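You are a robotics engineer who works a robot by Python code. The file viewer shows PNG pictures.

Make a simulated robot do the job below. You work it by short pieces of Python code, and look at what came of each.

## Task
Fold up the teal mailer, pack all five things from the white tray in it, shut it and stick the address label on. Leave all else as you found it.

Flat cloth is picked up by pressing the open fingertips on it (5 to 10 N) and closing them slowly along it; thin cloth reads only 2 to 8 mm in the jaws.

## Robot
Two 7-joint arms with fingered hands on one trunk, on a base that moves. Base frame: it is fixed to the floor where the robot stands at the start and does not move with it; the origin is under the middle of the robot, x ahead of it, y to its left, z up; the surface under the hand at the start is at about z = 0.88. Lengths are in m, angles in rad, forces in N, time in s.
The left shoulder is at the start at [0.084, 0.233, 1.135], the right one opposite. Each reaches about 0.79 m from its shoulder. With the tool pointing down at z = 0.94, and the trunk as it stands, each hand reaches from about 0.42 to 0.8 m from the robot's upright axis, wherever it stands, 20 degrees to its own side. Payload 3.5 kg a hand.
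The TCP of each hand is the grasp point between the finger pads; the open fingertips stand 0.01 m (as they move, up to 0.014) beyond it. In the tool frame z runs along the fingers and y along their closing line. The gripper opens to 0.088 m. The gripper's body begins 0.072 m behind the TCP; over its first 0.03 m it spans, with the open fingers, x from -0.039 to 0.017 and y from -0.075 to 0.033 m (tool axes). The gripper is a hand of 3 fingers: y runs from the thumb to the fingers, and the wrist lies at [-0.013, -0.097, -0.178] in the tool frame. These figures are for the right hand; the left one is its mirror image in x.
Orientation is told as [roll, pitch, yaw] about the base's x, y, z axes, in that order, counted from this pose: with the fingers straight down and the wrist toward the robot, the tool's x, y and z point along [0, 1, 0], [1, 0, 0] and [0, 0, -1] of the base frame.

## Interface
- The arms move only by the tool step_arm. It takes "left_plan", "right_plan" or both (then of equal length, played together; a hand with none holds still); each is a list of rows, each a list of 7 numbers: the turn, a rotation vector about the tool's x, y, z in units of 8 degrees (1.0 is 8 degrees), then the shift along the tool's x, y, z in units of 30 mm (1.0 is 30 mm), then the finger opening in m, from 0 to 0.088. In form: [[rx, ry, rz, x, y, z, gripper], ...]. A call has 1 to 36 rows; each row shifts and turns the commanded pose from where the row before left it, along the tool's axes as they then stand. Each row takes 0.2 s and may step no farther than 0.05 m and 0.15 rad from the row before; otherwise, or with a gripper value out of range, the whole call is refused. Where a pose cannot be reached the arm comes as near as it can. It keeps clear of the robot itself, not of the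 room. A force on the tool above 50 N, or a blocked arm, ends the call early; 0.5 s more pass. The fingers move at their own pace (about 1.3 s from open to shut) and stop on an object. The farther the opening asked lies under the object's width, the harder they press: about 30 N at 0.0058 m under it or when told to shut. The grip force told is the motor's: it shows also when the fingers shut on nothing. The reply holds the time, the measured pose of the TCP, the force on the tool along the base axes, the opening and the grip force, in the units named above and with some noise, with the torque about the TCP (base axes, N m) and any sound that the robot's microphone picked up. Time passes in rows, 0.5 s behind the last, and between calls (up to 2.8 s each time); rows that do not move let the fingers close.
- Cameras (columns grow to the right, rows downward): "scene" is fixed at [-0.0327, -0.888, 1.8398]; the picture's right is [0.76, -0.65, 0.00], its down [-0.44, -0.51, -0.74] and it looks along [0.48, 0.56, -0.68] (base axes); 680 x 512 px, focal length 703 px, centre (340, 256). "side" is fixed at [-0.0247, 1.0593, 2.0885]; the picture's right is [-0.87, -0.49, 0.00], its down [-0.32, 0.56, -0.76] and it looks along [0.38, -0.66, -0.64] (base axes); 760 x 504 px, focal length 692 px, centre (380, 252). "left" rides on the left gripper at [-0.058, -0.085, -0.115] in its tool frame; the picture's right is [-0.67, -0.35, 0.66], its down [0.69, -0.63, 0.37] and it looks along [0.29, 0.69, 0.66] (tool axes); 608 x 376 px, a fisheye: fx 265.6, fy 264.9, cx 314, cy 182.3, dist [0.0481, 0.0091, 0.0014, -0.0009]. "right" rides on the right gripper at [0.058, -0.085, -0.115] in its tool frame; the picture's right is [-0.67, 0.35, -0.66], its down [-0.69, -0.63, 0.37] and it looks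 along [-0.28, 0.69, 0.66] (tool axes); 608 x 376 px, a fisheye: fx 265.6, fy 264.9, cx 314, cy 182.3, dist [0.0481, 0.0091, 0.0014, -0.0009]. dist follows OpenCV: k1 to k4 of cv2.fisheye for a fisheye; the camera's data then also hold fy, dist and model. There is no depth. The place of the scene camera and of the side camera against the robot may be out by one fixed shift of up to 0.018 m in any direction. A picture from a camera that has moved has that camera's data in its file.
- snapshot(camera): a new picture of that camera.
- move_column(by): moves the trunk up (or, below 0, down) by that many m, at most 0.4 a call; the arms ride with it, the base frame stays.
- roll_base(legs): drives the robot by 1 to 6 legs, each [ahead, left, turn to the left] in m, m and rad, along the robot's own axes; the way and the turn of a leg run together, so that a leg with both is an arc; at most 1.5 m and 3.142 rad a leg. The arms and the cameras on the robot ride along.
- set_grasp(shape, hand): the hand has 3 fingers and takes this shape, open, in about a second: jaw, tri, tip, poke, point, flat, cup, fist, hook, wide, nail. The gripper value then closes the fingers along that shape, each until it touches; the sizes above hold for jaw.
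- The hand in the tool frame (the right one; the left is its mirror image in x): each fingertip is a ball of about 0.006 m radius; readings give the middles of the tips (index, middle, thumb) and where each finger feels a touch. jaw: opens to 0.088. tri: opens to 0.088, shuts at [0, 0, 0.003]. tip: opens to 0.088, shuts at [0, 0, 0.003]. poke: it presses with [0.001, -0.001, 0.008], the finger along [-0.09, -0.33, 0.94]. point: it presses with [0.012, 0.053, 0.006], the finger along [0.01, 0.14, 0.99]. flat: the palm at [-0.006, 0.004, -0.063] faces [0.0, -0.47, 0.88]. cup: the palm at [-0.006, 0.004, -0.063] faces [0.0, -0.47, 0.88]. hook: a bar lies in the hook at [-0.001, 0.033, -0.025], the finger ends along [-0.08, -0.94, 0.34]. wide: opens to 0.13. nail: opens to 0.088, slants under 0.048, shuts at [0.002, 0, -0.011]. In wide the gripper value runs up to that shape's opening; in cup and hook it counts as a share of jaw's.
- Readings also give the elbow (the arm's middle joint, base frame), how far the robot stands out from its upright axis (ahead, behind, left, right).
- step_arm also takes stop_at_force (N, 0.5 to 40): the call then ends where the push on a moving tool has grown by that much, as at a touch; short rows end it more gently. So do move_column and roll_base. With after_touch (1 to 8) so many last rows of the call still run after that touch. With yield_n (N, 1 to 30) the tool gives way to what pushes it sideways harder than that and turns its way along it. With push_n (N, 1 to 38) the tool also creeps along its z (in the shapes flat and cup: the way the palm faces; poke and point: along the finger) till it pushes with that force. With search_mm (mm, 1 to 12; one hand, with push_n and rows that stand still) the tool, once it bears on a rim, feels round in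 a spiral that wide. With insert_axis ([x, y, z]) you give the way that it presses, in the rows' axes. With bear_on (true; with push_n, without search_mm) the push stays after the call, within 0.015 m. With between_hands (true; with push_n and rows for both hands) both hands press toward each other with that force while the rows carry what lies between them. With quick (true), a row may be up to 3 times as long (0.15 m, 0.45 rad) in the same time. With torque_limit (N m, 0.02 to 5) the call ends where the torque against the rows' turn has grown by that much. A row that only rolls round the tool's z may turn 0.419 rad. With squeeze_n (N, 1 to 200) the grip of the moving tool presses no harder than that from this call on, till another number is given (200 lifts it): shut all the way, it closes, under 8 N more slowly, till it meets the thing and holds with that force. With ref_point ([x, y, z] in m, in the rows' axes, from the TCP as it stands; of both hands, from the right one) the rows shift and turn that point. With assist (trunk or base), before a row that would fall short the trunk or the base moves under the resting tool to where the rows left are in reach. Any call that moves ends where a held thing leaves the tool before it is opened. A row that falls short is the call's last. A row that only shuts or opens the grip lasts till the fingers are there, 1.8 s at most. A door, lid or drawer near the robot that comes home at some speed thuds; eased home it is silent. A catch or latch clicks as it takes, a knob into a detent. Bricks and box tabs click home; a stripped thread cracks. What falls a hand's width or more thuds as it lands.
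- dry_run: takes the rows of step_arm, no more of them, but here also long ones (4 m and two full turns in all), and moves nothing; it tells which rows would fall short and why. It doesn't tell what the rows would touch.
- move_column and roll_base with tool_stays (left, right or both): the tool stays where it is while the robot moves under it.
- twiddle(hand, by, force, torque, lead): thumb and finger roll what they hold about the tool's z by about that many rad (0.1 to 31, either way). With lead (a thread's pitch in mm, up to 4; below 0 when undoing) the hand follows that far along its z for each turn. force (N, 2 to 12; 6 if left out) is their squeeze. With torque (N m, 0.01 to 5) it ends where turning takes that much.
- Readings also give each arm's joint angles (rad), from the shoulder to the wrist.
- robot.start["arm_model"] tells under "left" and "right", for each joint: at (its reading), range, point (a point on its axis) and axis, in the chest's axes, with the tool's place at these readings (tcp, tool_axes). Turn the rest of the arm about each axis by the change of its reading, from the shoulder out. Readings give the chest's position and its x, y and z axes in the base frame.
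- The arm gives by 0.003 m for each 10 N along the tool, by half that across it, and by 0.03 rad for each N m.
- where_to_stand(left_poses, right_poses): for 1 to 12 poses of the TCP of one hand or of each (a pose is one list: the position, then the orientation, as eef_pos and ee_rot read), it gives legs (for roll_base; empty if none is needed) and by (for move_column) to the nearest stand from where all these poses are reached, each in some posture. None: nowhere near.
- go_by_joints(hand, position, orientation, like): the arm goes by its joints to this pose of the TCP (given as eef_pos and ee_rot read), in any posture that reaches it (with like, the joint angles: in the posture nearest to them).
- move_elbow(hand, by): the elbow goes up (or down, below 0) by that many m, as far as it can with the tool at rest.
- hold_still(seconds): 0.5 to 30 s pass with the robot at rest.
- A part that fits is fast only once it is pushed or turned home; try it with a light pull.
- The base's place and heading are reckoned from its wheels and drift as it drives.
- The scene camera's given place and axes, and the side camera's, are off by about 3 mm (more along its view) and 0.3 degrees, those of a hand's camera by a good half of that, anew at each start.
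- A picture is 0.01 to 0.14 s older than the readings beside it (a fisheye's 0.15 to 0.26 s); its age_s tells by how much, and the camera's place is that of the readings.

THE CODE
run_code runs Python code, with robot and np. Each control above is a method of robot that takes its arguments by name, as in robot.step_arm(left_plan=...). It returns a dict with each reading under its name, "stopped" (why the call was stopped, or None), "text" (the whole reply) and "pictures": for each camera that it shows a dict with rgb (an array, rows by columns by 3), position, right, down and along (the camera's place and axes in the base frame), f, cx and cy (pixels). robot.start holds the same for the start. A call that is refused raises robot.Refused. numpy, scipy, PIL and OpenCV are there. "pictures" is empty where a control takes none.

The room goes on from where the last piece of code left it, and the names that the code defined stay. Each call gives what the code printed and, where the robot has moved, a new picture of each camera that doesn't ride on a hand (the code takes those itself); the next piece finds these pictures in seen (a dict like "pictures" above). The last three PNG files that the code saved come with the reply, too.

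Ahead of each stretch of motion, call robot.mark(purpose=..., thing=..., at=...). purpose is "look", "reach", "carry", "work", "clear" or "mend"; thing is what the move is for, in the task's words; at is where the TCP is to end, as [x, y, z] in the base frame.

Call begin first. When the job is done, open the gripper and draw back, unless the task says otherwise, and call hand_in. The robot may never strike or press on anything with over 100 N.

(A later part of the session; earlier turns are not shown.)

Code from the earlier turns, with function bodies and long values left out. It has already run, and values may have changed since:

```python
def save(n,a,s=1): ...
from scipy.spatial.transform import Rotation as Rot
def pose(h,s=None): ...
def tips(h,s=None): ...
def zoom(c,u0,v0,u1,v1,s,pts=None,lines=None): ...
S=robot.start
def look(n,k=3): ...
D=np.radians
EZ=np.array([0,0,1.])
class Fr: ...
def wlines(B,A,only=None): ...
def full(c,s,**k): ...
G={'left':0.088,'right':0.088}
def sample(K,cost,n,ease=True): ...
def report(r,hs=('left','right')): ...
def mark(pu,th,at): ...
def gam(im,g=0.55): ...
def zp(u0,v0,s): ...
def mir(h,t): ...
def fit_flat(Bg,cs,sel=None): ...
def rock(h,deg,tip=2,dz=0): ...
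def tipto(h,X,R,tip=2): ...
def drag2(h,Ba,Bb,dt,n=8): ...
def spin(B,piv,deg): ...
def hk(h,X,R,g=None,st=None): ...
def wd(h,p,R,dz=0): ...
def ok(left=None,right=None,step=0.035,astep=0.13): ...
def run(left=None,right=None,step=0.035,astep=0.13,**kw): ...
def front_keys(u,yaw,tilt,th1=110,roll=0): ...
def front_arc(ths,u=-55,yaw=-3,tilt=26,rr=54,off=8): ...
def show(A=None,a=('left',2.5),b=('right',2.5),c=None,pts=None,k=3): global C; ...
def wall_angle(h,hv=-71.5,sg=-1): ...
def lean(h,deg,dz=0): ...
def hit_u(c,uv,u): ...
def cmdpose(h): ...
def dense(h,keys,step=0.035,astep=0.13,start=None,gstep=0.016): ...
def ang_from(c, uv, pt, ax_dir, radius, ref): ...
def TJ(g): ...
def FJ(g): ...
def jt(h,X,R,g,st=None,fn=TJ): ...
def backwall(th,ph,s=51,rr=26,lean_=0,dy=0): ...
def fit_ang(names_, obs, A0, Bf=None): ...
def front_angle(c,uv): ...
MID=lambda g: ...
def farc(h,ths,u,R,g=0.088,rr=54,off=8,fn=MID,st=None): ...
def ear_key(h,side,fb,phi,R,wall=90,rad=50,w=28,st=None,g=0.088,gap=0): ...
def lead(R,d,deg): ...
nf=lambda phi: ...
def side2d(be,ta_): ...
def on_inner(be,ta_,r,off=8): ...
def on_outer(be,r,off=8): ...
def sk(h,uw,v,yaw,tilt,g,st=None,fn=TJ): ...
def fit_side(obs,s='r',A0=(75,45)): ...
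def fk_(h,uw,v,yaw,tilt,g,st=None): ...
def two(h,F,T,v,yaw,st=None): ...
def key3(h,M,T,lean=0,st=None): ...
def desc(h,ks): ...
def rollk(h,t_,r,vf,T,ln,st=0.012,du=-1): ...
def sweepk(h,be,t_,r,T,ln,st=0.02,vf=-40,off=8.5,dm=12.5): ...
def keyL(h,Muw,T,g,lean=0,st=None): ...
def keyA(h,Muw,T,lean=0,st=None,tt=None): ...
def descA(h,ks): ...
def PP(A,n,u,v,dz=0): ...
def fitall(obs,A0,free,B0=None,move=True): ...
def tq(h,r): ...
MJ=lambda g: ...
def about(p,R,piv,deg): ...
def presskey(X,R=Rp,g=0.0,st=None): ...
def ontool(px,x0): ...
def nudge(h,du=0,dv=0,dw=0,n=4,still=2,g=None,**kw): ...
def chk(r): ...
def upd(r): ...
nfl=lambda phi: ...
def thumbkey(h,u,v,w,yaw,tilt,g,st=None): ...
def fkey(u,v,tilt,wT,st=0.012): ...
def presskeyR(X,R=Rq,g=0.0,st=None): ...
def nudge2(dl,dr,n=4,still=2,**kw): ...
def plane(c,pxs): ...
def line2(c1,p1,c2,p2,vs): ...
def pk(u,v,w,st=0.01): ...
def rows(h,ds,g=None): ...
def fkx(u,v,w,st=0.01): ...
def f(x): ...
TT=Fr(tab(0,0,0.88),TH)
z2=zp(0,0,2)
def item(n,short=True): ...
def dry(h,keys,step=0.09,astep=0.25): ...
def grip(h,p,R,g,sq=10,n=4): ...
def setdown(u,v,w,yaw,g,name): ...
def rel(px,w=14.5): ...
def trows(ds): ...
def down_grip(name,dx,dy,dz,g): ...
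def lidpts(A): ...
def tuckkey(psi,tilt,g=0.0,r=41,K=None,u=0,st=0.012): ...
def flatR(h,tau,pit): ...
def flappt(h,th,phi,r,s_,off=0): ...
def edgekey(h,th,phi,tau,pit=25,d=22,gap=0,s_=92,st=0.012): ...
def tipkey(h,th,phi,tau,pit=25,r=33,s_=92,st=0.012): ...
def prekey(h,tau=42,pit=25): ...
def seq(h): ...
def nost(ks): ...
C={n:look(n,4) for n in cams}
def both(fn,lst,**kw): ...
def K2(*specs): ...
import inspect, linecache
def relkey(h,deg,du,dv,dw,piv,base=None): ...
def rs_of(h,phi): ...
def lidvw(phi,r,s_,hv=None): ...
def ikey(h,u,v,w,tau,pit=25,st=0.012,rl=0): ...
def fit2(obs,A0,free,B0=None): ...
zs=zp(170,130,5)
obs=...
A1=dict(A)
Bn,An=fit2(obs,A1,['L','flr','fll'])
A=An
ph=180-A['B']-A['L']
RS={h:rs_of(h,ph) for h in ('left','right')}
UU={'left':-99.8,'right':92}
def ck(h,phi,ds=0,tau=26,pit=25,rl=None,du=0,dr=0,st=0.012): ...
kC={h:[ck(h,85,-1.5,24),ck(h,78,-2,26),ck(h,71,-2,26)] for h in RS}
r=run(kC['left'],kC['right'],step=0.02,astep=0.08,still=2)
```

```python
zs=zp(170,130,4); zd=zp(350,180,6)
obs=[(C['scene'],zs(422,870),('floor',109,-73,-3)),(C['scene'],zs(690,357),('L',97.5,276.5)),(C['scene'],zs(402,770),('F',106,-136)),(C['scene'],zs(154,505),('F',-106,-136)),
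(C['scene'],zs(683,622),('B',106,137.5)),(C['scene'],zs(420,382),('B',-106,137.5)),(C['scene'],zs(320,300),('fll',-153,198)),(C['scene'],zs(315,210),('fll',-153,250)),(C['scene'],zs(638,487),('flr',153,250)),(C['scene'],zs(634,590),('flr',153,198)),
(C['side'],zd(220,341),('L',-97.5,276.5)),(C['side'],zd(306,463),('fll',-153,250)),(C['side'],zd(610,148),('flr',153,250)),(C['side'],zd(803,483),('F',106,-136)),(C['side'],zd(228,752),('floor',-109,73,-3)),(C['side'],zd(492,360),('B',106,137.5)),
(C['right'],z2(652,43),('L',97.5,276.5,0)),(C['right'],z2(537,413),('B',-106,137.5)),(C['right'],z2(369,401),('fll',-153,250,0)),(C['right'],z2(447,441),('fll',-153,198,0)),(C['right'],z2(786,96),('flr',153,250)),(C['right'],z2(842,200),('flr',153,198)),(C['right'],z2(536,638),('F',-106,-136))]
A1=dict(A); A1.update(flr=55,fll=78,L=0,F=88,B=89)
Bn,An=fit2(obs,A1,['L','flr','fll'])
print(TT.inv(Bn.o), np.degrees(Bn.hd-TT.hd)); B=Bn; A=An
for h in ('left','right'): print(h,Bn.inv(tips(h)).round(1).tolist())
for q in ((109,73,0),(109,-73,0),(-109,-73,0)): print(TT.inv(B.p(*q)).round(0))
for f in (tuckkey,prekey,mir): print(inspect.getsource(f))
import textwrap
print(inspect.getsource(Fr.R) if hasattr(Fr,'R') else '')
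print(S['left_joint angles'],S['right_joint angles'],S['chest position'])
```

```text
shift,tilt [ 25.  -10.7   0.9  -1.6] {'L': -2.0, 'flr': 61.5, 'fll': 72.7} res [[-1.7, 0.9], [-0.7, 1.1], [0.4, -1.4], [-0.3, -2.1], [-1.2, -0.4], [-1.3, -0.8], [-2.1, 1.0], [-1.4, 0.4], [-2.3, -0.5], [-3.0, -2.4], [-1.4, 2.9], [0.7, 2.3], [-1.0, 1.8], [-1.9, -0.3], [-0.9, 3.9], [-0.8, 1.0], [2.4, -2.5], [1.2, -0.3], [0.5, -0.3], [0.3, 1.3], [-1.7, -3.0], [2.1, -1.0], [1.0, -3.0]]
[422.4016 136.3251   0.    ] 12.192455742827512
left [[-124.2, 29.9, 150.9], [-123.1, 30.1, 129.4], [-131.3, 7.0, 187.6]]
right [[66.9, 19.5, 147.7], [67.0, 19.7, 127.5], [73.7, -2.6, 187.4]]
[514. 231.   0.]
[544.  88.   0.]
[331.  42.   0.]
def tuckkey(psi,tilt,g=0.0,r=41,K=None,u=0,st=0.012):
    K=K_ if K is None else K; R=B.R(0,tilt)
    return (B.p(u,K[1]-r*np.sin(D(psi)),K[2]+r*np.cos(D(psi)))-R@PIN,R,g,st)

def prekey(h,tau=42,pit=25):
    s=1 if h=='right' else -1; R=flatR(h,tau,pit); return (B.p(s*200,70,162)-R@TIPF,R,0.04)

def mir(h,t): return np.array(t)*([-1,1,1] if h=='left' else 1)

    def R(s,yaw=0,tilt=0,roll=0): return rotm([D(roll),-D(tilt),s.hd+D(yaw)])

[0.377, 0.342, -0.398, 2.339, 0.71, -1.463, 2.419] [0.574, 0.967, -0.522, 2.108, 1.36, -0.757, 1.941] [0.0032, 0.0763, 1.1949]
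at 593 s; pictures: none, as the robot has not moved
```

```python
HV=PP(A,'L',0,137.5)[1:]; PH0=180-A['B']-A['L']; print(HV,PH0)
def jR(h,phi,lam=35,yaw=18,Bf=None):
    Bf=Bf or B; s=1 if h=='right' else -1
    es=-np.cos(D(phi))*Bf.v+np.sin(D(phi))*EZ; er=-np.sin(D(phi))*Bf.v-np.cos(D(phi))*EZ; ui=-s*Bf.u
    y=np.sin(D(yaw))*ui-np.cos(D(yaw))*er; inn=np.cos(D(yaw))*ui+np.sin(D(yaw))*er
    z=-np.cos(D(lam))*es+np.sin(D(lam))*inn
    return np.stack([np.cross(y,z),y,z],1)
def fpt(h,th,phi,r,s_,off=0,Bf=None):
    Bf=Bf or B; s=1 if h=='right' else -1
    return Bf.p(s*(97.5+r*np.cos(D(th))+off*np.sin(D(th))),*lidvw(phi,r*np.sin(D(th))-off*np.cos(D(th)),s_))
def jkey(h,phi,th,r=36,s_=100,g=0.040,out=0,lam=35,yaw=18,st=0.012,Bf=None,phr=None):
    R=jR(h,phi if phr is None else phr,lam,yaw,Bf); return (fpt(h,th,phi,r,s_,7.5+out,Bf)-R@np.array([0,-(g/2+0.0062),0.002]),R,g,st)
def shifted(h,du,dv,dw,st=0.02):
    p,R=pose(h); return (p+(B.u*du+B.v*dv+EZ*dw)/1000,R,G[h],st)
FL={'i':[0.0096,0.0802,-0.0201],'m':[-0.0083,0.089,-0.0155],'t':[0.0348,0.0473,-0.0394],'palm':[-0.006,0.004,-0.063]}
def midk(k1,k2,f,d=(0,0,0)):
    R=k1[1]@Rot.from_rotvec(Rot.from_matrix(k1[1].T@k2[1]).as_rotvec()*f).as_matrix()
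    return (k1[0]+(k2[0]-k1[0])*f+(B.u*d[0]+B.v*d[1]+EZ*d[2])/1000,R,k1[2])
kP={}
for h,s in (('left',-1),('right',1)):
    pre=jkey(h,PH0,58,out=42,g=0.088,r=50,s_=115)[:2]+(0.088,)
    k1=shifted(h,-22,-6,6) if h=='left' else shifted(h,25,-28,12)
    k2=midk(k1,pre,0.35,(s*(22 if h=='left' else 48),-32,0))
    kP[h]=[k1,k2,pre]
    seq=[jkey(h,PH0,58,out=5,g=0.05),jkey(h,PH0,98)]+[jkey(h,p_,98) for p_ in (70,50,32)]
    print(h,dry(h,kP[h]+seq),[round(float(wd(h,k[0],k[1])),3) for k in kP[h]+seq])
    K,cost=dense(h,kP[h],0.035,0.13)
    for p,R,g in [q[:3] for q in sample(K,cost,9)]:
        print('  ',[B.inv(p+R@mir(h,v)).round(0).tolist() for v in FL.values()])
    k=seq[1]; print('idx',B.inv(k[0]+k[1]@mir(h,[0.005,0.026,0.003])),'mid',B.inv(k[0]+k[1]@mir(h,[-0.009,0.026,0.003])),'th',B.inv(k[0]+k[1]@mir(h,[0,-0.026,0.003])), 'lid',lidvw(PH0,0,100))
```

```text
[72.6519 68.9899] 92.96154042425982
left every row is in reach [0.262, 0.286, 0.455, 0.436, 0.427, 0.347, 0.313, 0.324]
   [[-134.0, 27.0, 153.0], [-134.0, 29.0, 133.0], [-142.0, 5.0, 192.0], [-162.0, -54.0, 176.0]]
   [[-150.0, 30.0, 160.0], [-151.0, 32.0, 140.0], [-157.0, 7.0, 199.0], [-180.0, -50.0, 183.0]]
   [[-159.0, 44.0, 169.0], [-161.0, 47.0, 149.0], [-164.0, 19.0, 207.0], [-194.0, -35.0, 190.0]]
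   [[-166.0, 56.0, 177.0], [-170.0, 61.0, 157.0], [-170.0, 30.0, 214.0], [-206.0, -20.0, 198.0]]
   [[-159.0, 88.0, 184.0], [-164.0, 93.0, 165.0], [-162.0, 60.0, 220.0], [-204.0, 15.0, 206.0]]
   [[-151.0, 118.0, 190.0], [-158.0, 125.0, 172.0], [-153.0, 89.0, 225.0], [-201.0, 48.0, 214.0]]
   [[-143.0, 147.0, 195.0], [-151.0, 156.0, 179.0], [-144.0, 117.0, 230.0], [-197.0, 81.0, 221.0]]
   [[-134.0, 175.0, 200.0], [-143.0, 186.0, 185.0], [-136.0, 143.0, 233.0], [-192.0, 114.0, 228.0]]
   [[-130.0, 189.0, 202.0], [-139.0, 200.0, 187.0], [-131.0, 156.0, 234.0], [-189.0, 130.0, 231.0]]
idx [-79.3453  89.4177 170.3078] mid [-90.2521  92.5419 162.1053] th [-99.3095  41.1446 169.9335] lid [ 77.8184 168.8564]
right every row is in reach [0.315, 0.405, 0.58, 0.545, 0.521, 0.437, 0.395, 0.394]
   [[74.0, 11.0, 152.0], [73.0, 12.0, 132.0], [82.0, -12.0, 191.0], [98.0, -71.0, 176.0]]
   [[90.0, -8.0, 160.0], [89.0, -6.0, 140.0], [98.0, -30.0, 199.0], [115.0, -90.0, 183.0]]
   [[119.0, 11.0, 169.0], [121.0, 13.0, 148.0], [126.0, -13.0, 207.0], [150.0, -69.0, 191.0]]
   [[148.0, 30.0, 177.0], [152.0, 33.0, 157.0], [153.0, 5.0, 215.0], [185.0, -48.0, 199.0]]
   [[153.0, 62.0, 184.0], [158.0, 68.0, 165.0], [156.0, 36.0, 221.0], [196.0, -12.0, 206.0]]
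   [[147.0, 100.0, 191.0], [153.0, 107.0, 173.0], [149.0, 72.0, 227.0], [195.0, 29.0, 214.0]]
   [[140.0, 137.0, 196.0], [148.0, 145.0, 179.0], [142.0, 107.0, 231.0], [194.0, 70.0, 221.0]]
   [[134.0, 172.0, 200.0], [142.0, 182.0, 185.0], [135.0, 140.0, 233.0], [191.0, 110.0, 228.0]]
   [[130.0, 189.0, 202.0], [139.0, 200.0, 187.0], [131.0, 156.0, 234.0], [189.0, 130.0, 231.0]]
idx [ 79.3453  89.4177 170.3078] mid [ 90.2521  92.5419 162.1053] th [ 99.3095  41.1446 169.9335] lid [ 77.8184 168.8564]
at 593 s; pictures: scene, side
```

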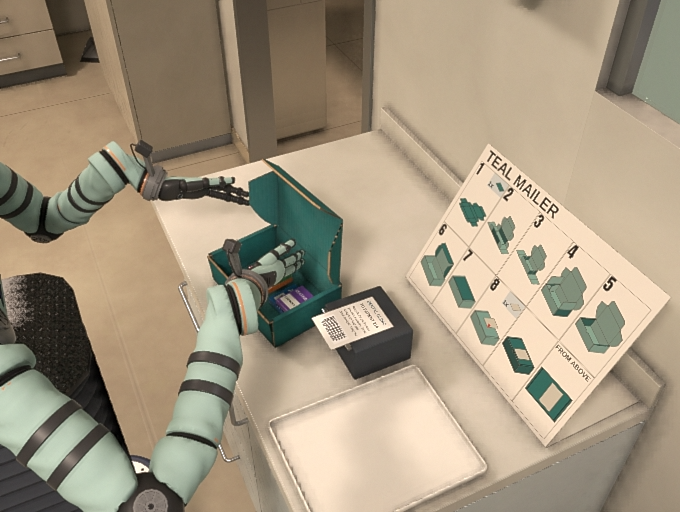

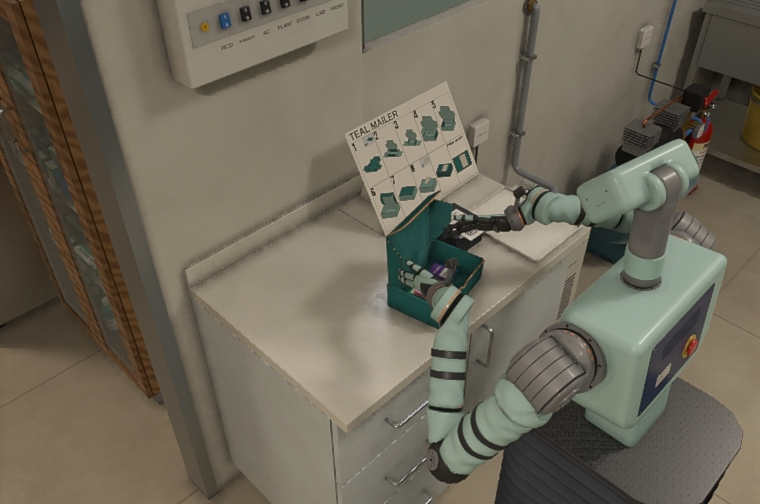

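```python
for h,s in (('left',-1),('right',1)):
    pre=jkey(h,PH0,58,out=27,g=0.088,r=50,s_=108)[:2]+(0.088,)
    k1=shifted(h,-22,-6,6) if h=='left' else shifted(h,25,-36,12)
    k2=midk(k1,pre,0.35,(s*(22 if h=='left' else 54),-36,0))
    kP[h]=[k1,k2,pre]
    K,cost=dense(h,kP[h],0.035,0.13)
    for p,R,g in [q[:3] for q in sample(K,cost,12)][:8]:
        print('  ',[B.inv(p+R@mir(h,v)).round(0).tolist() for v in list(FL.values())[:3]])
mark('mend','lid and lid flaps of the teal mailer',kP['right'][-1][0])
r=run(kP['left'],kP['right'])
for h in ('left','right'): r=upd(robot.set_grasp(shape='jaw',hand=h)); G[h]=0.088
report(r)
A.update(flr=61,fll=55)
show(A,a=('left',2),b=('right',2),c=('scene',170,130,400,370,4))
```

```text
[[-132.0, 28.0, 152.0], [-132.0, 29.0, 132.0], [-140.0, 5.0, 191.0]]
   [[-146.0, 25.0, 157.0], [-146.0, 26.0, 136.0], [-154.0, 2.0, 196.0]]
   [[-151.0, 32.0, 162.0], [-153.0, 35.0, 142.0], [-158.0, 9.0, 201.0]]
   [[-156.0, 40.0, 168.0], [-159.0, 43.0, 148.0], [-162.0, 15.0, 206.0]]
   [[-160.0, 47.0, 173.0], [-164.0, 51.0, 153.0], [-165.0, 21.0, 210.0]]
   [[-157.0, 65.0, 177.0], [-162.0, 70.0, 158.0], [-160.0, 38.0, 214.0]]
   [[-150.0, 87.0, 182.0], [-156.0, 94.0, 163.0], [-153.0, 60.0, 218.0]]
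   [[-143.0, 109.0, 186.0], [-150.0, 116.0, 168.0], [-145.0, 80.0, 221.0]]
   [[71.0, 12.0, 151.0], [70.0, 13.0, 130.0], [79.0, -10.0, 190.0]]
   [[81.0, -3.0, 156.0], [81.0, -2.0, 135.0], [90.0, -25.0, 195.0]]
   [[94.0, -14.0, 161.0], [93.0, -13.0, 141.0], [102.0, -37.0, 200.0]]
   [[117.0, -1.0, 167.0], [118.0, 1.0, 147.0], [123.0, -24.0, 206.0]]
   [[139.0, 12.0, 172.0], [142.0, 15.0, 152.0], [144.0, -12.0, 211.0]]
   [[157.0, 26.0, 177.0], [161.0, 31.0, 158.0], [161.0, 1.0, 215.0]]
   [[151.0, 56.0, 182.0], [156.0, 62.0, 163.0], [154.0, 29.0, 219.0]]
   [[144.0, 85.0, 186.0], [150.0, 92.0, 168.0], [146.0, 57.0, 222.0]]
left tcp [-137.9  104.2  178. ] yaw -18.5 tilt -2.9 roll -36.1 F [ 0.4 -0.2 -0.4] g 0.0002 0.1 tips [[-116.1, 182.2, 196.6], [-124.7, 195.0, 180.7], [-118.2, 150.1, 226.4]]
right tcp [138.  101.5 179.3] yaw 18.1 tilt -2.9 roll 36.0 F [-0.8 -0.6  0.6] g 0.0 0.1 tips [[117.7, 180.8, 197.6], [127.3, 191.6, 183.5], [117.8, 147.4, 229.2]]
  | left joints allow a turn about the tool's z of: [1.745, -1.92]
  | right joints allow a turn about the tool's z of: [1.396, -0.349]
left tcp [-139.   104.5  177.9] yaw -18.5 tilt -3.0 roll -36.2 F [ 0.9 -1.  -0.4] g 0.0857 0.0 tips [[-117.8, 149.7, 176.3], [-129.0, 153.1, 167.0], [-154.7, 56.7, 178.9]]
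right tcp [138.1 101.7 177.5] yaw 18.0 tilt -2.9 roll 36.0 F [-0.8 -0.4  0.5] g 0.0814 0.0 tips [[118.1, 149.0, 177.6], [127.3, 152.9, 166.8], [142.6, 58.2, 182.9]]
at 598 s; pictures: scene, side, a.png, b.png, c.png
```

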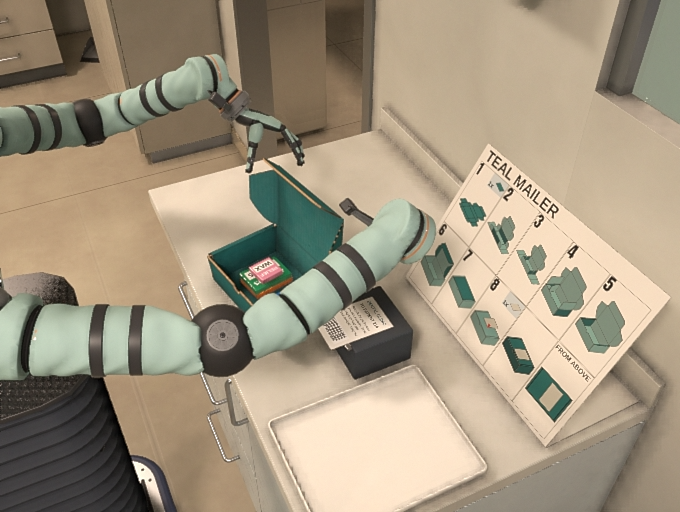

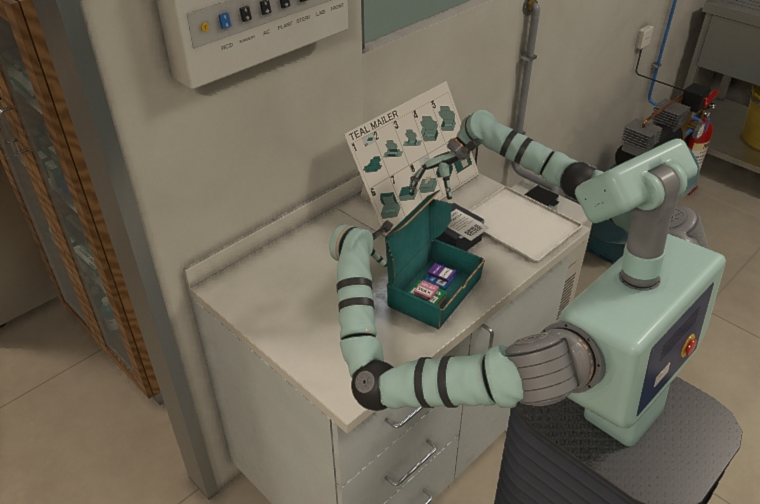

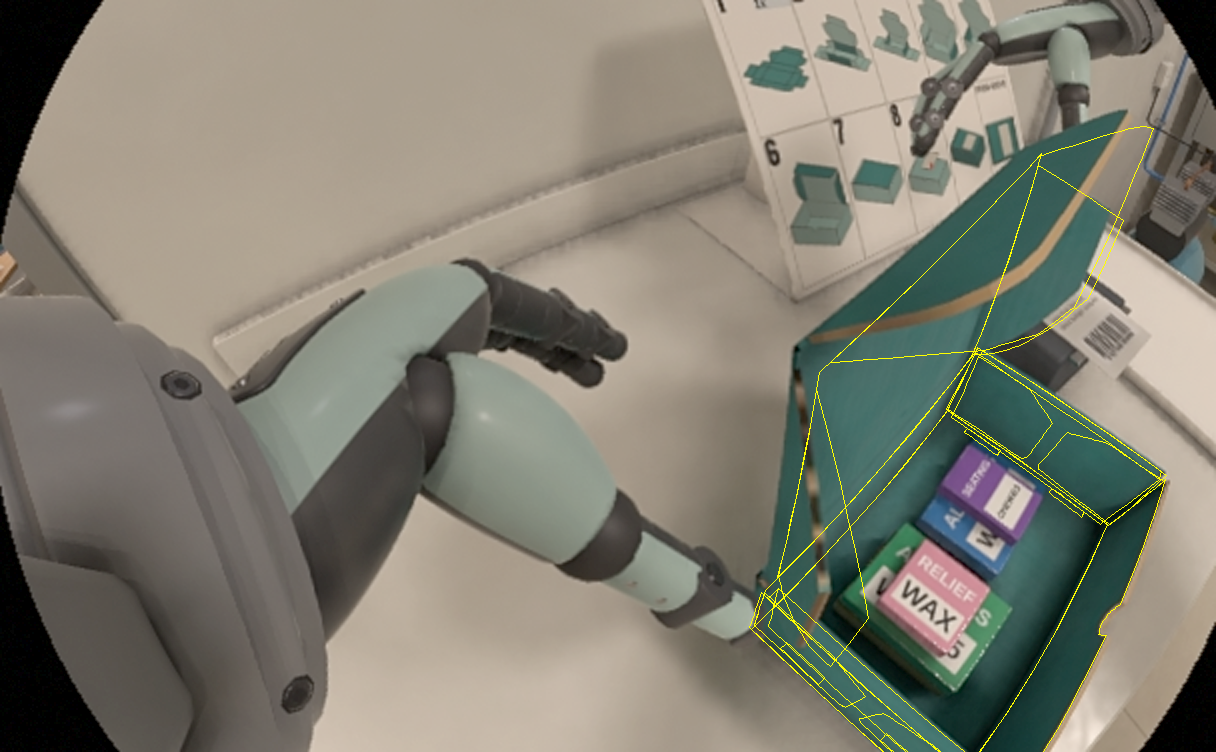

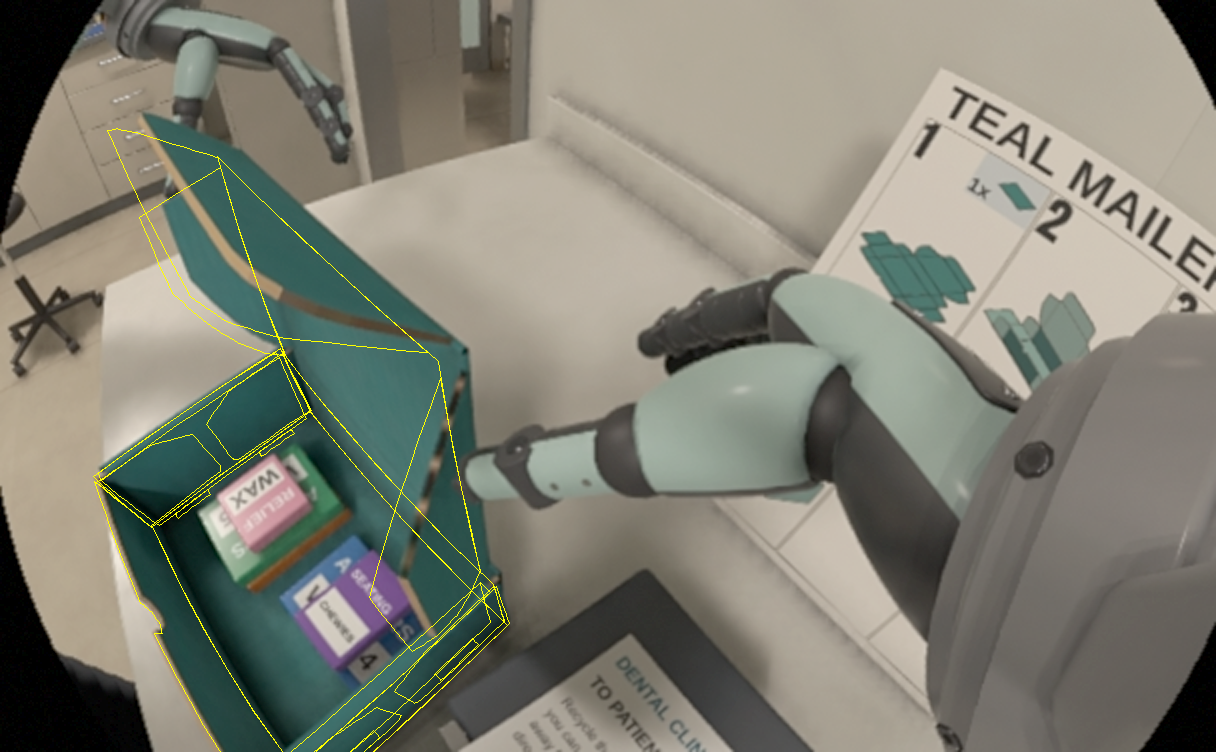

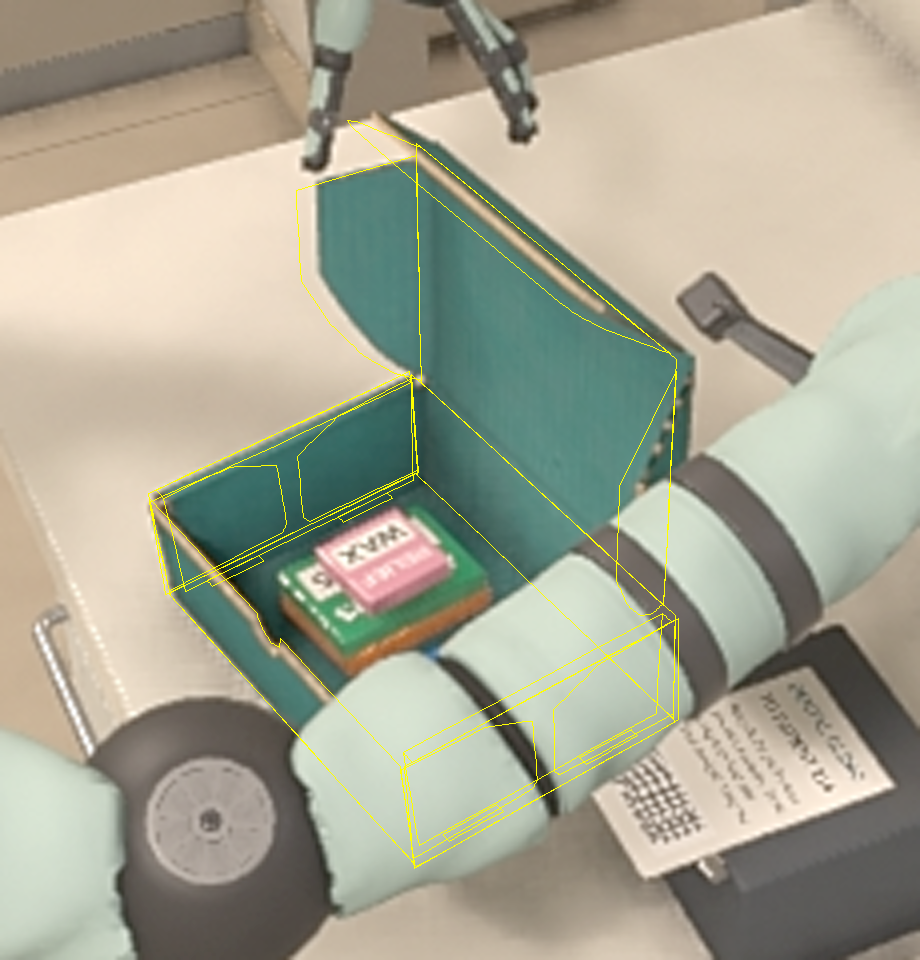

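```python
obs=[(C['scene'],zs(422,870),('floor',109,-73,-3)),(C['scene'],zs(693,357),('L',97.5,276.5)),(C['scene'],zs(154,502),('F',-106,-136)),(C['scene'],zs(418,380),('B',-106,137.5)),(C['scene'],zs(320,272),('fll',-153,198)),(C['scene'],zs(317,181),('fll',-153,250)),
(C['left'],z2(797,346),('L',-97.5,276.5)),(C['left'],z2(761,577),('B',-106,137.5)),(C['left'],z2(1166,481),('F',106,-136)),(C['left'],z2(826,590),('fll',-153,250)),(C['left'],z2(806,642),('fll',-153,198)),(C['left'],z2(1105,226),('flr',153,250)),
(C['right'],z2(467,346),('L',97.5,276.5)),(C['right'],z2(497,578),('B',106,137.5)),(C['right'],z2(97,480),('F',-106,-136)),(C['right'],z2(405,575),('flr',153,250)),(C['right'],z2(432,640),('flr',153,198)),(C['right'],z2(164,190),('fll',-153,250))]
Bn,An=fitall(obs,A,['F','B','L','flr','fll'])
print(TT.inv(Bn.o), np.degrees(Bn.hd-TT.hd)); B=Bn; A=An
HV=PP(A,'L',0,137.5)[1:]; PH0=180-A['B']-A['L']; print(HV,PH0)
L=wlines(B,A)
save('a.png',gam(full(C['left'],2,lines=L),0.7));save('b.png',gam(full(C['right'],2,lines=L),0.7))
```

```text
shift [ 1.3  4.2 -0.4] {'F': np.float64(84.4), 'B': np.float64(88.1), 'L': np.float64(-3.0), 'flr': np.float64(59.9), 'fll': np.float64(50.7)} res [[0.2, 0.3], [0.9, -1.0], [-0.6, -0.7], [1.3, -2.3], [-0.5, -0.8], [-0.1, -1.2], [-2.7, 0.7], [-1.4, 0.8], [-0.2, -1.0], [-0.3, -1.0], [-1.9, 2.3], [2.6, -8.6], [1.3, 0.7], [2.7, 0.9], [-0.5, 0.5], [-2.2, 1.7], [-0.1, 0.3], [-2.8, 6.9]]
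[422.8304 140.6943   0.    ] 11.816004309230749
[73.6724 68.9642] 94.91978237007501
at 598 s; pictures: a.png, b.png
```

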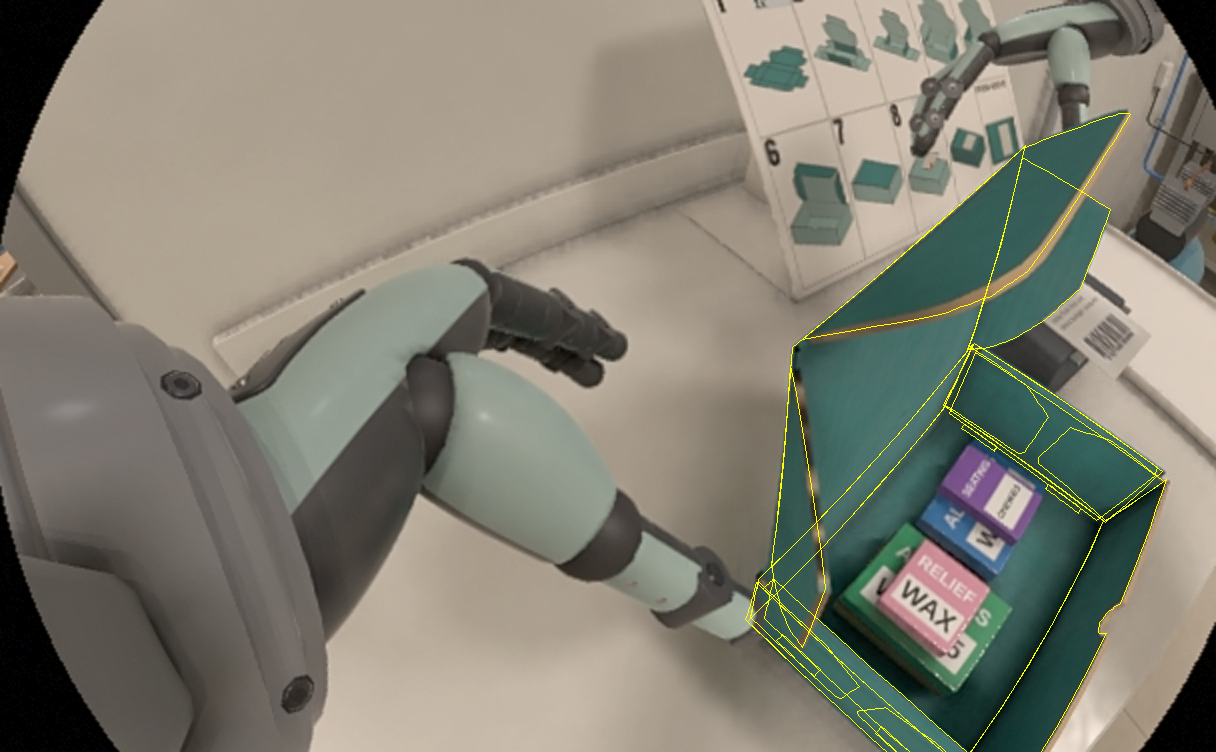

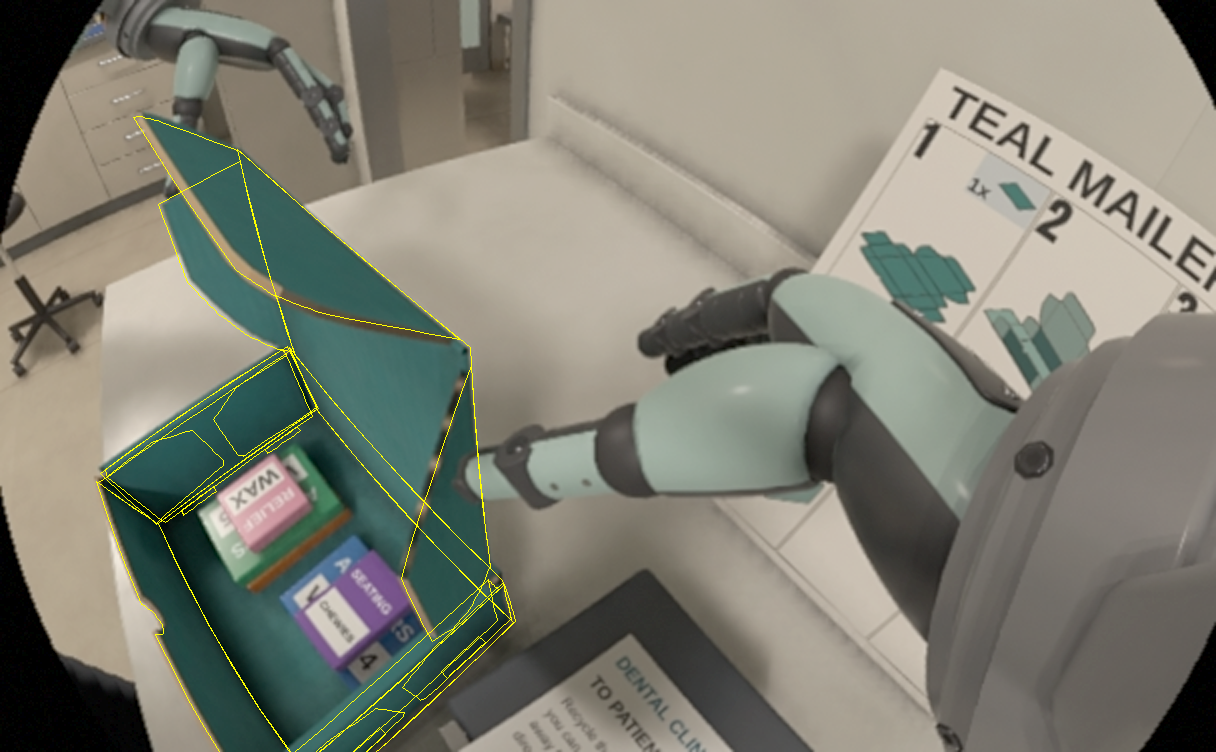

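```python
r=robot.snapshot(camera='right'); print([ (k,v) for k,v in r.items() if 'finger' in k or 'width' in k or k=='time_s'])
save('a.png',gam(full(look('right',1),2),0.7))
```

```text
[]
at 598 s; pictures: a.png
```

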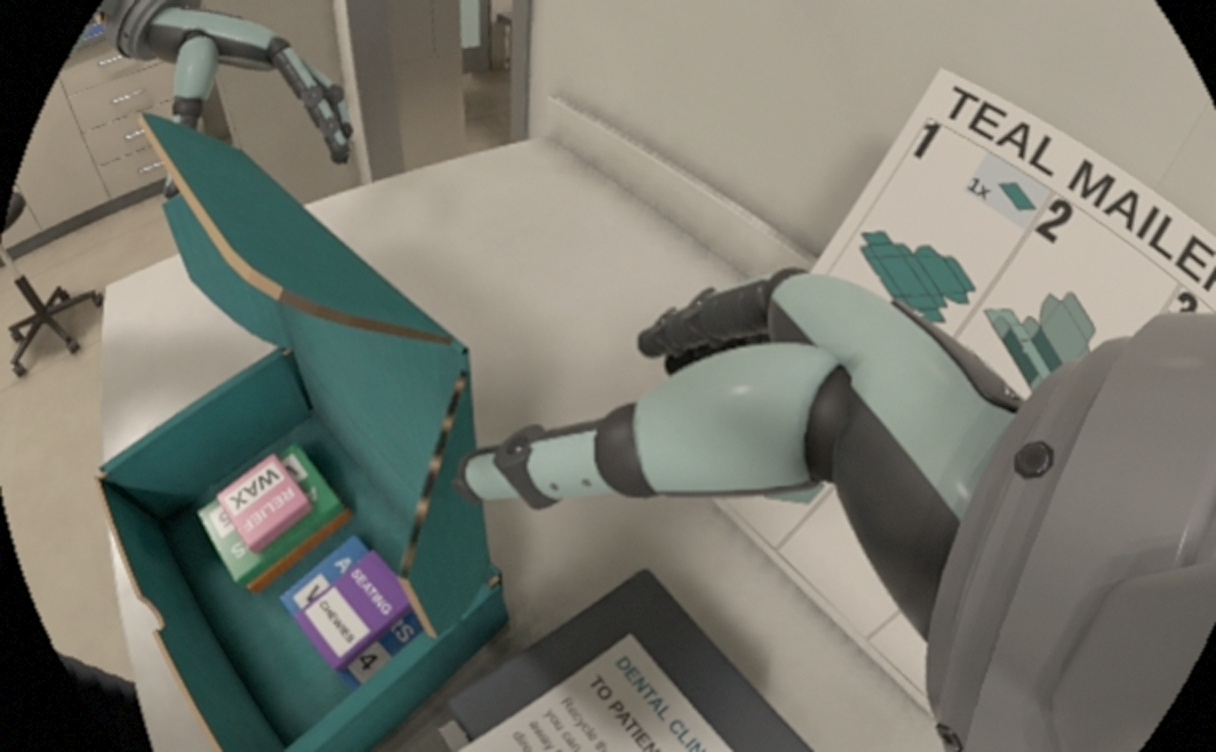

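```python
TH0={'left':51,'right':60}
kF={h:[jkey(h,PH0,TH0[h],out=7,g=0.05,st=0.025),jkey(h,PH0,TH0[h],out=0,g=0.046,st=0.012)]+[jkey(h,PH0,TH0[h]+(100-TH0[h])*f,g=g_,st=0.008,s_=100-f) for f,g_ in ((0.35,0.043),(0.7,0.040),(1,0.038))] for h in TH0}
mark('work','lid flaps of the teal mailer',kF['right'][-1][0])
r=run(kF['left'],kF['right'],still=2); print(tq('left',r),tq('right',r))
A.update(flr=98,fll=98)
show(A,a=('left',2),b=('right',2),c=('side',350,160,530,350,5))
```

```text
left tcp [-91.2  69.9 168.6] yaw -18.3 tilt -4.5 roll -36.2 F [-3.1 -0.7  1. ] g 0.0423 0.1 tips [[-77.6, 91.5, 168.0], [-87.9, 94.8, 158.6], [-99.0, 41.0, 169.1]]
right tcp [ 92.4  70.5 170. ] yaw 18.6 tilt -4.3 roll 36.7 F [ 3.3 -0.3  0. ] g 0.046 0.1 tips [[79.3, 92.5, 168.4], [89.8, 93.9, 160.6], [103.2, 37.3, 170.3]]
  | left_mean force: [-0.32, 2.38, 0.45]
  | left_touch: [-, -, [-0.0033, -0.0338, 0.0085]]
  | right_mean force: [0.4, -2.46, 0.01]
  | right_touch: [-, -, [0.0018, -0.0331, 0.0055]]
  | left joints allow a turn about the tool's z of: [1.92, -1.745]
  | right joints allow a turn about the tool's z of: [1.745, -0.698]
(array([-2.3, -0.5,  0.4]), array([-0.04,  0.02, -0.11])) (array([2.4, 0.6, 0. ]), array([ 0.  , -0.02,  0.11]))
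at 602 s; pictures: scene, side, a.png, b.png, c.png
```

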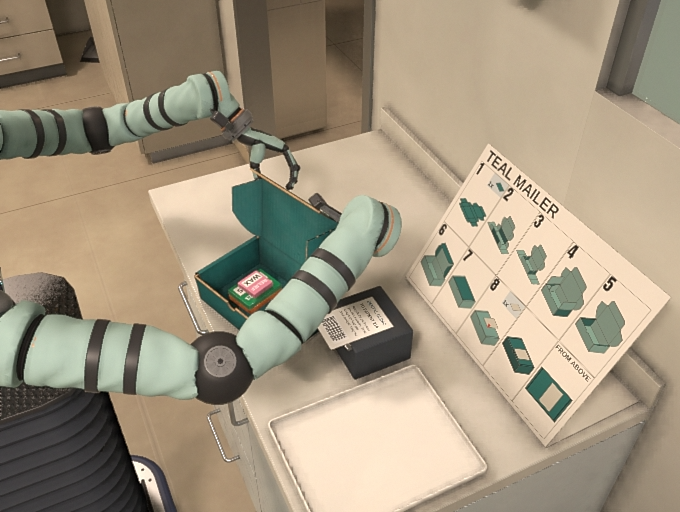

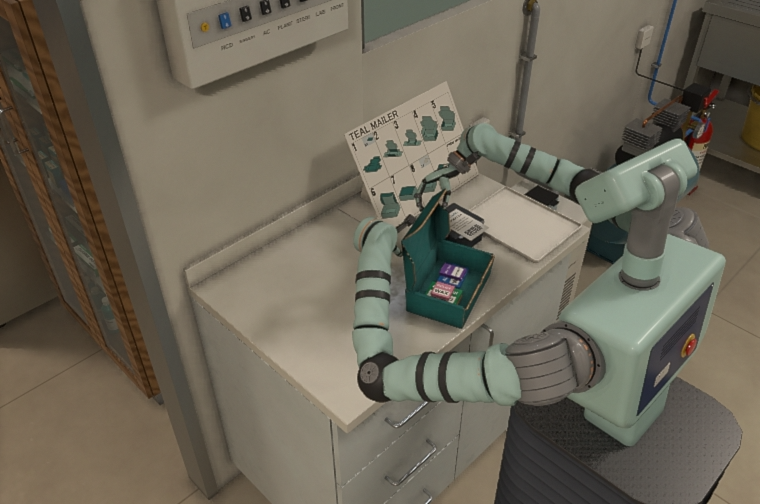

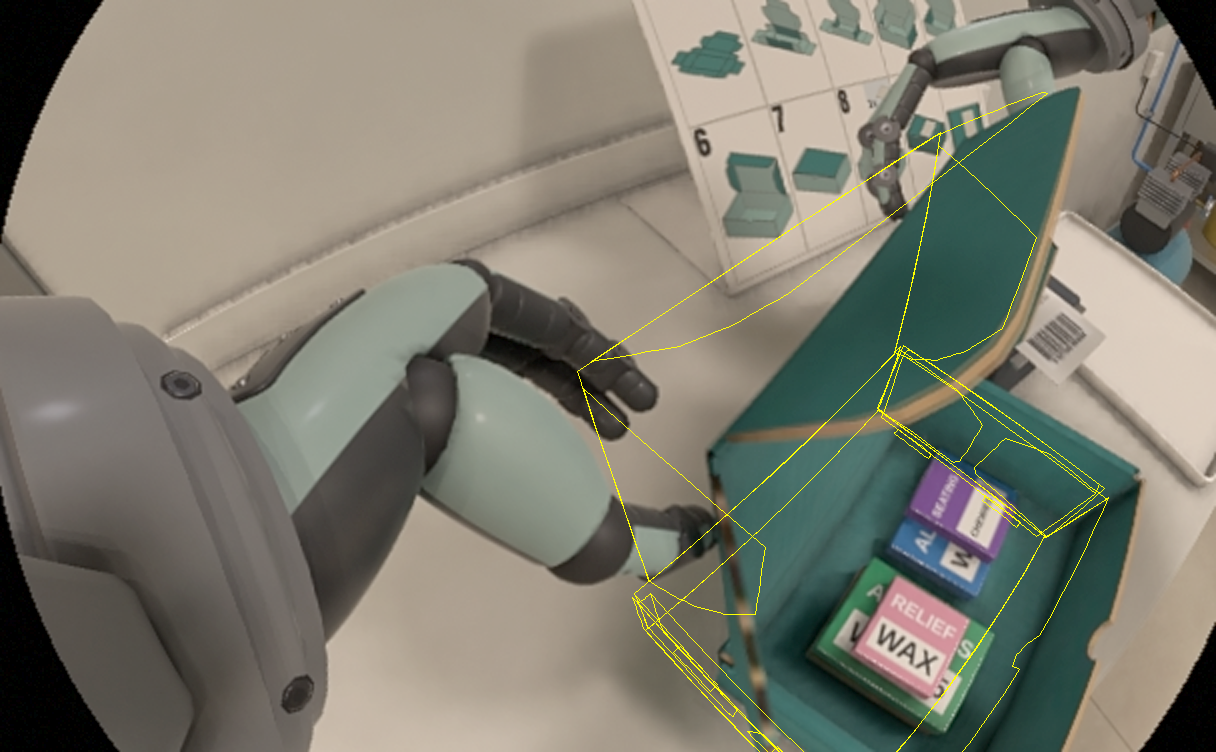

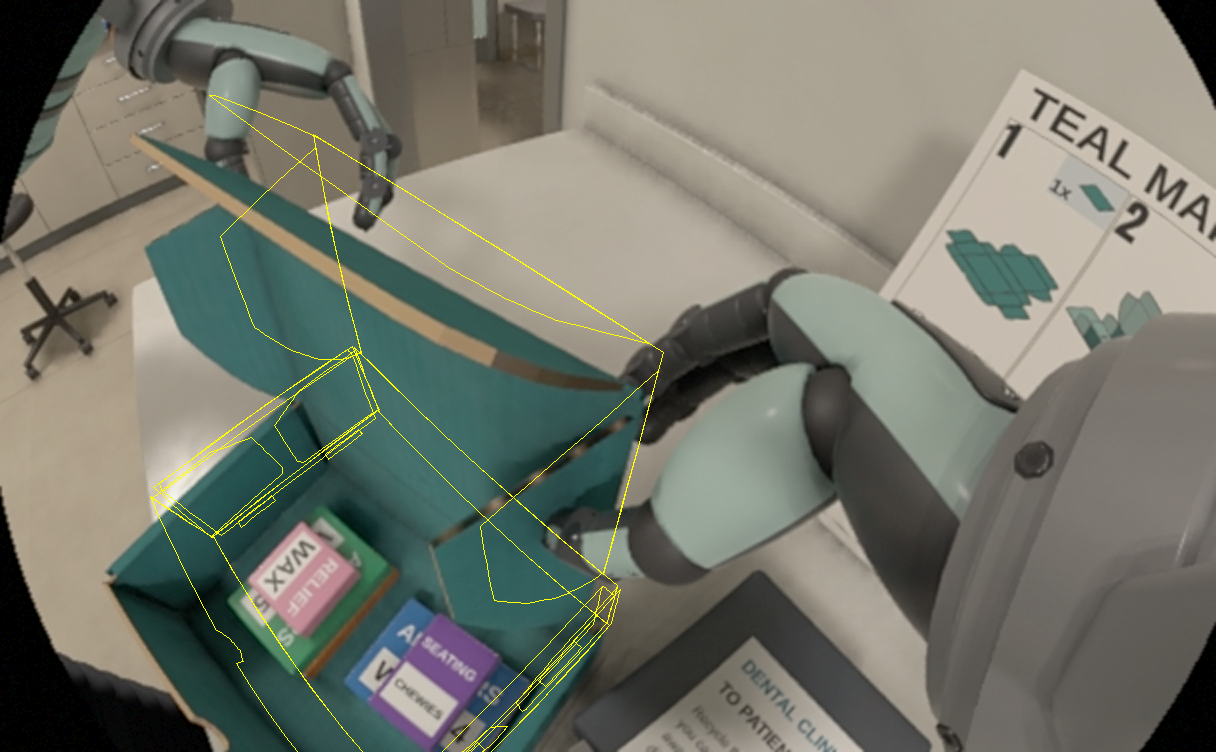

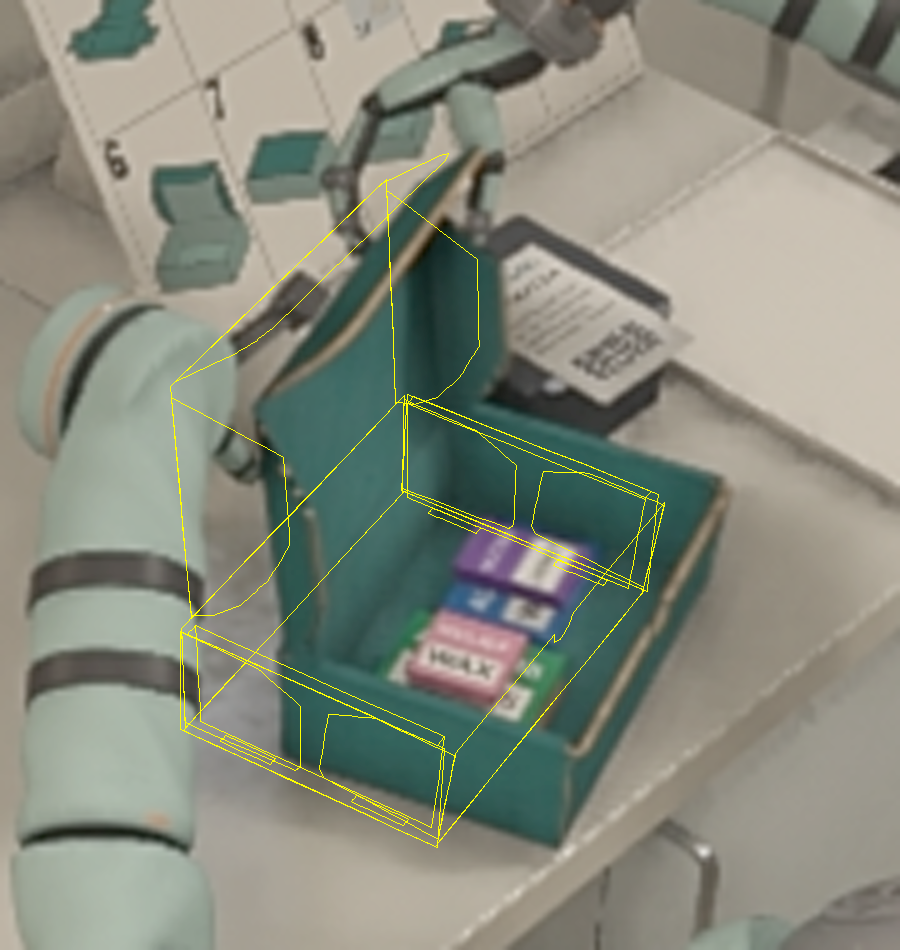

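```python
zd=zp(350,160,5)
obs=[(C['side'],zd(560,848),('floor',-109,-73,-3)),(C['side'],zd(283,752),('floor',-109,73,-3)),(C['side'],zd(256,408),('L',-97.5,276.5)),(C['side'],zd(728,492),('F',106,-136)),(C['side'],zd(576,752),('F',-106,-136)),(C['side'],zd(310,508),('fll',-153,250)),(C['side'],zd(322,612),('fll',-153,198)),
(C['left'],z2(710,448),('L',-97.5,276.5)),(C['left'],z2(726,657),('B',-106,137.5)),(C['left'],z2(1141,479),('F',106,-136)),(C['left'],z2(1096,640),('F',0,-128)),
(C['right'],z2(640,392),('L',97.5,276.5)),(C['right'],z2(108,585),('F',-106,-136)),(C['right'],z2(433,545),('flr',153,250)),(C['right'],z2(450,615),('flr',153,198)),(C['right'],z2(146,248),('fll',-153,250)),(C['right'],z2(183,336),('fll',-153,198))]
A1=dict(A); A1.update(fll=60)
Bn,An=fitall(obs,A1,['L','flr','fll'])
print(TT.inv(Bn.o), np.degrees(Bn.hd-TT.hd)); Bprev=B; B=Bn; A=An
HV=PP(A,'L',0,137.5)[1:]; PH0=180-A['B']-A['L']; print(HV,PH0)
for h in ('left','right'): print(h,B.inv(tips(h)).round(1).tolist())
for q in ((109,73,0),(109,-73,0),(-109,-73,0)): print(TT.inv(B.p(*q)).round(0))
L=wlines(B,A); P=np.concatenate([tips('left'),tips('right')])
save('a.png',gam(full(C['left'],2,lines=L,pts=P),0.7));save('b.png',gam(full(C['right'],2,lines=L,pts=P),0.7));save('c.png',gam(zoom(C['scene'],170,100,400,370,4,lines=L,pts=P),0.7))
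```

```text
shift [ 19.  -32.    7.7] {'L': np.float64(-6.1), 'flr': np.float64(117.3), 'fll': np.float64(50.1)} res [[-1.7, 1.0], [-2.4, 1.5], [-1.3, 0.0], [-1.5, -1.8], [-0.5, -0.0], [-0.1, 1.7], [-0.2, -1.2], [0.6, 3.2], [-1.1, -1.0], [1.2, 1.0], [-2.1, 2.7], [5.1, 1.6], [-1.5, -0.2], [-0.9, -2.2], [1.9, 2.4], [-1.5, -1.1], [-2.1, -0.5]]
[447.9821 113.2651   0.    ] 19.538187488749326
[73.6724 68.9642] 97.96801150638386
left [[-79.1, 135.4, 168.0], [-88.9, 140.0, 158.6], [-107.2, 88.2, 169.1]]
right [[76.5, 115.2, 168.4], [87.0, 115.2, 160.6], [92.7, 57.3, 170.3]]
[526. 219.   0.]
[575.  81.   0.]
[370.   8.   0.]
at 602 s; pictures: a.png, b.png, c.png
```

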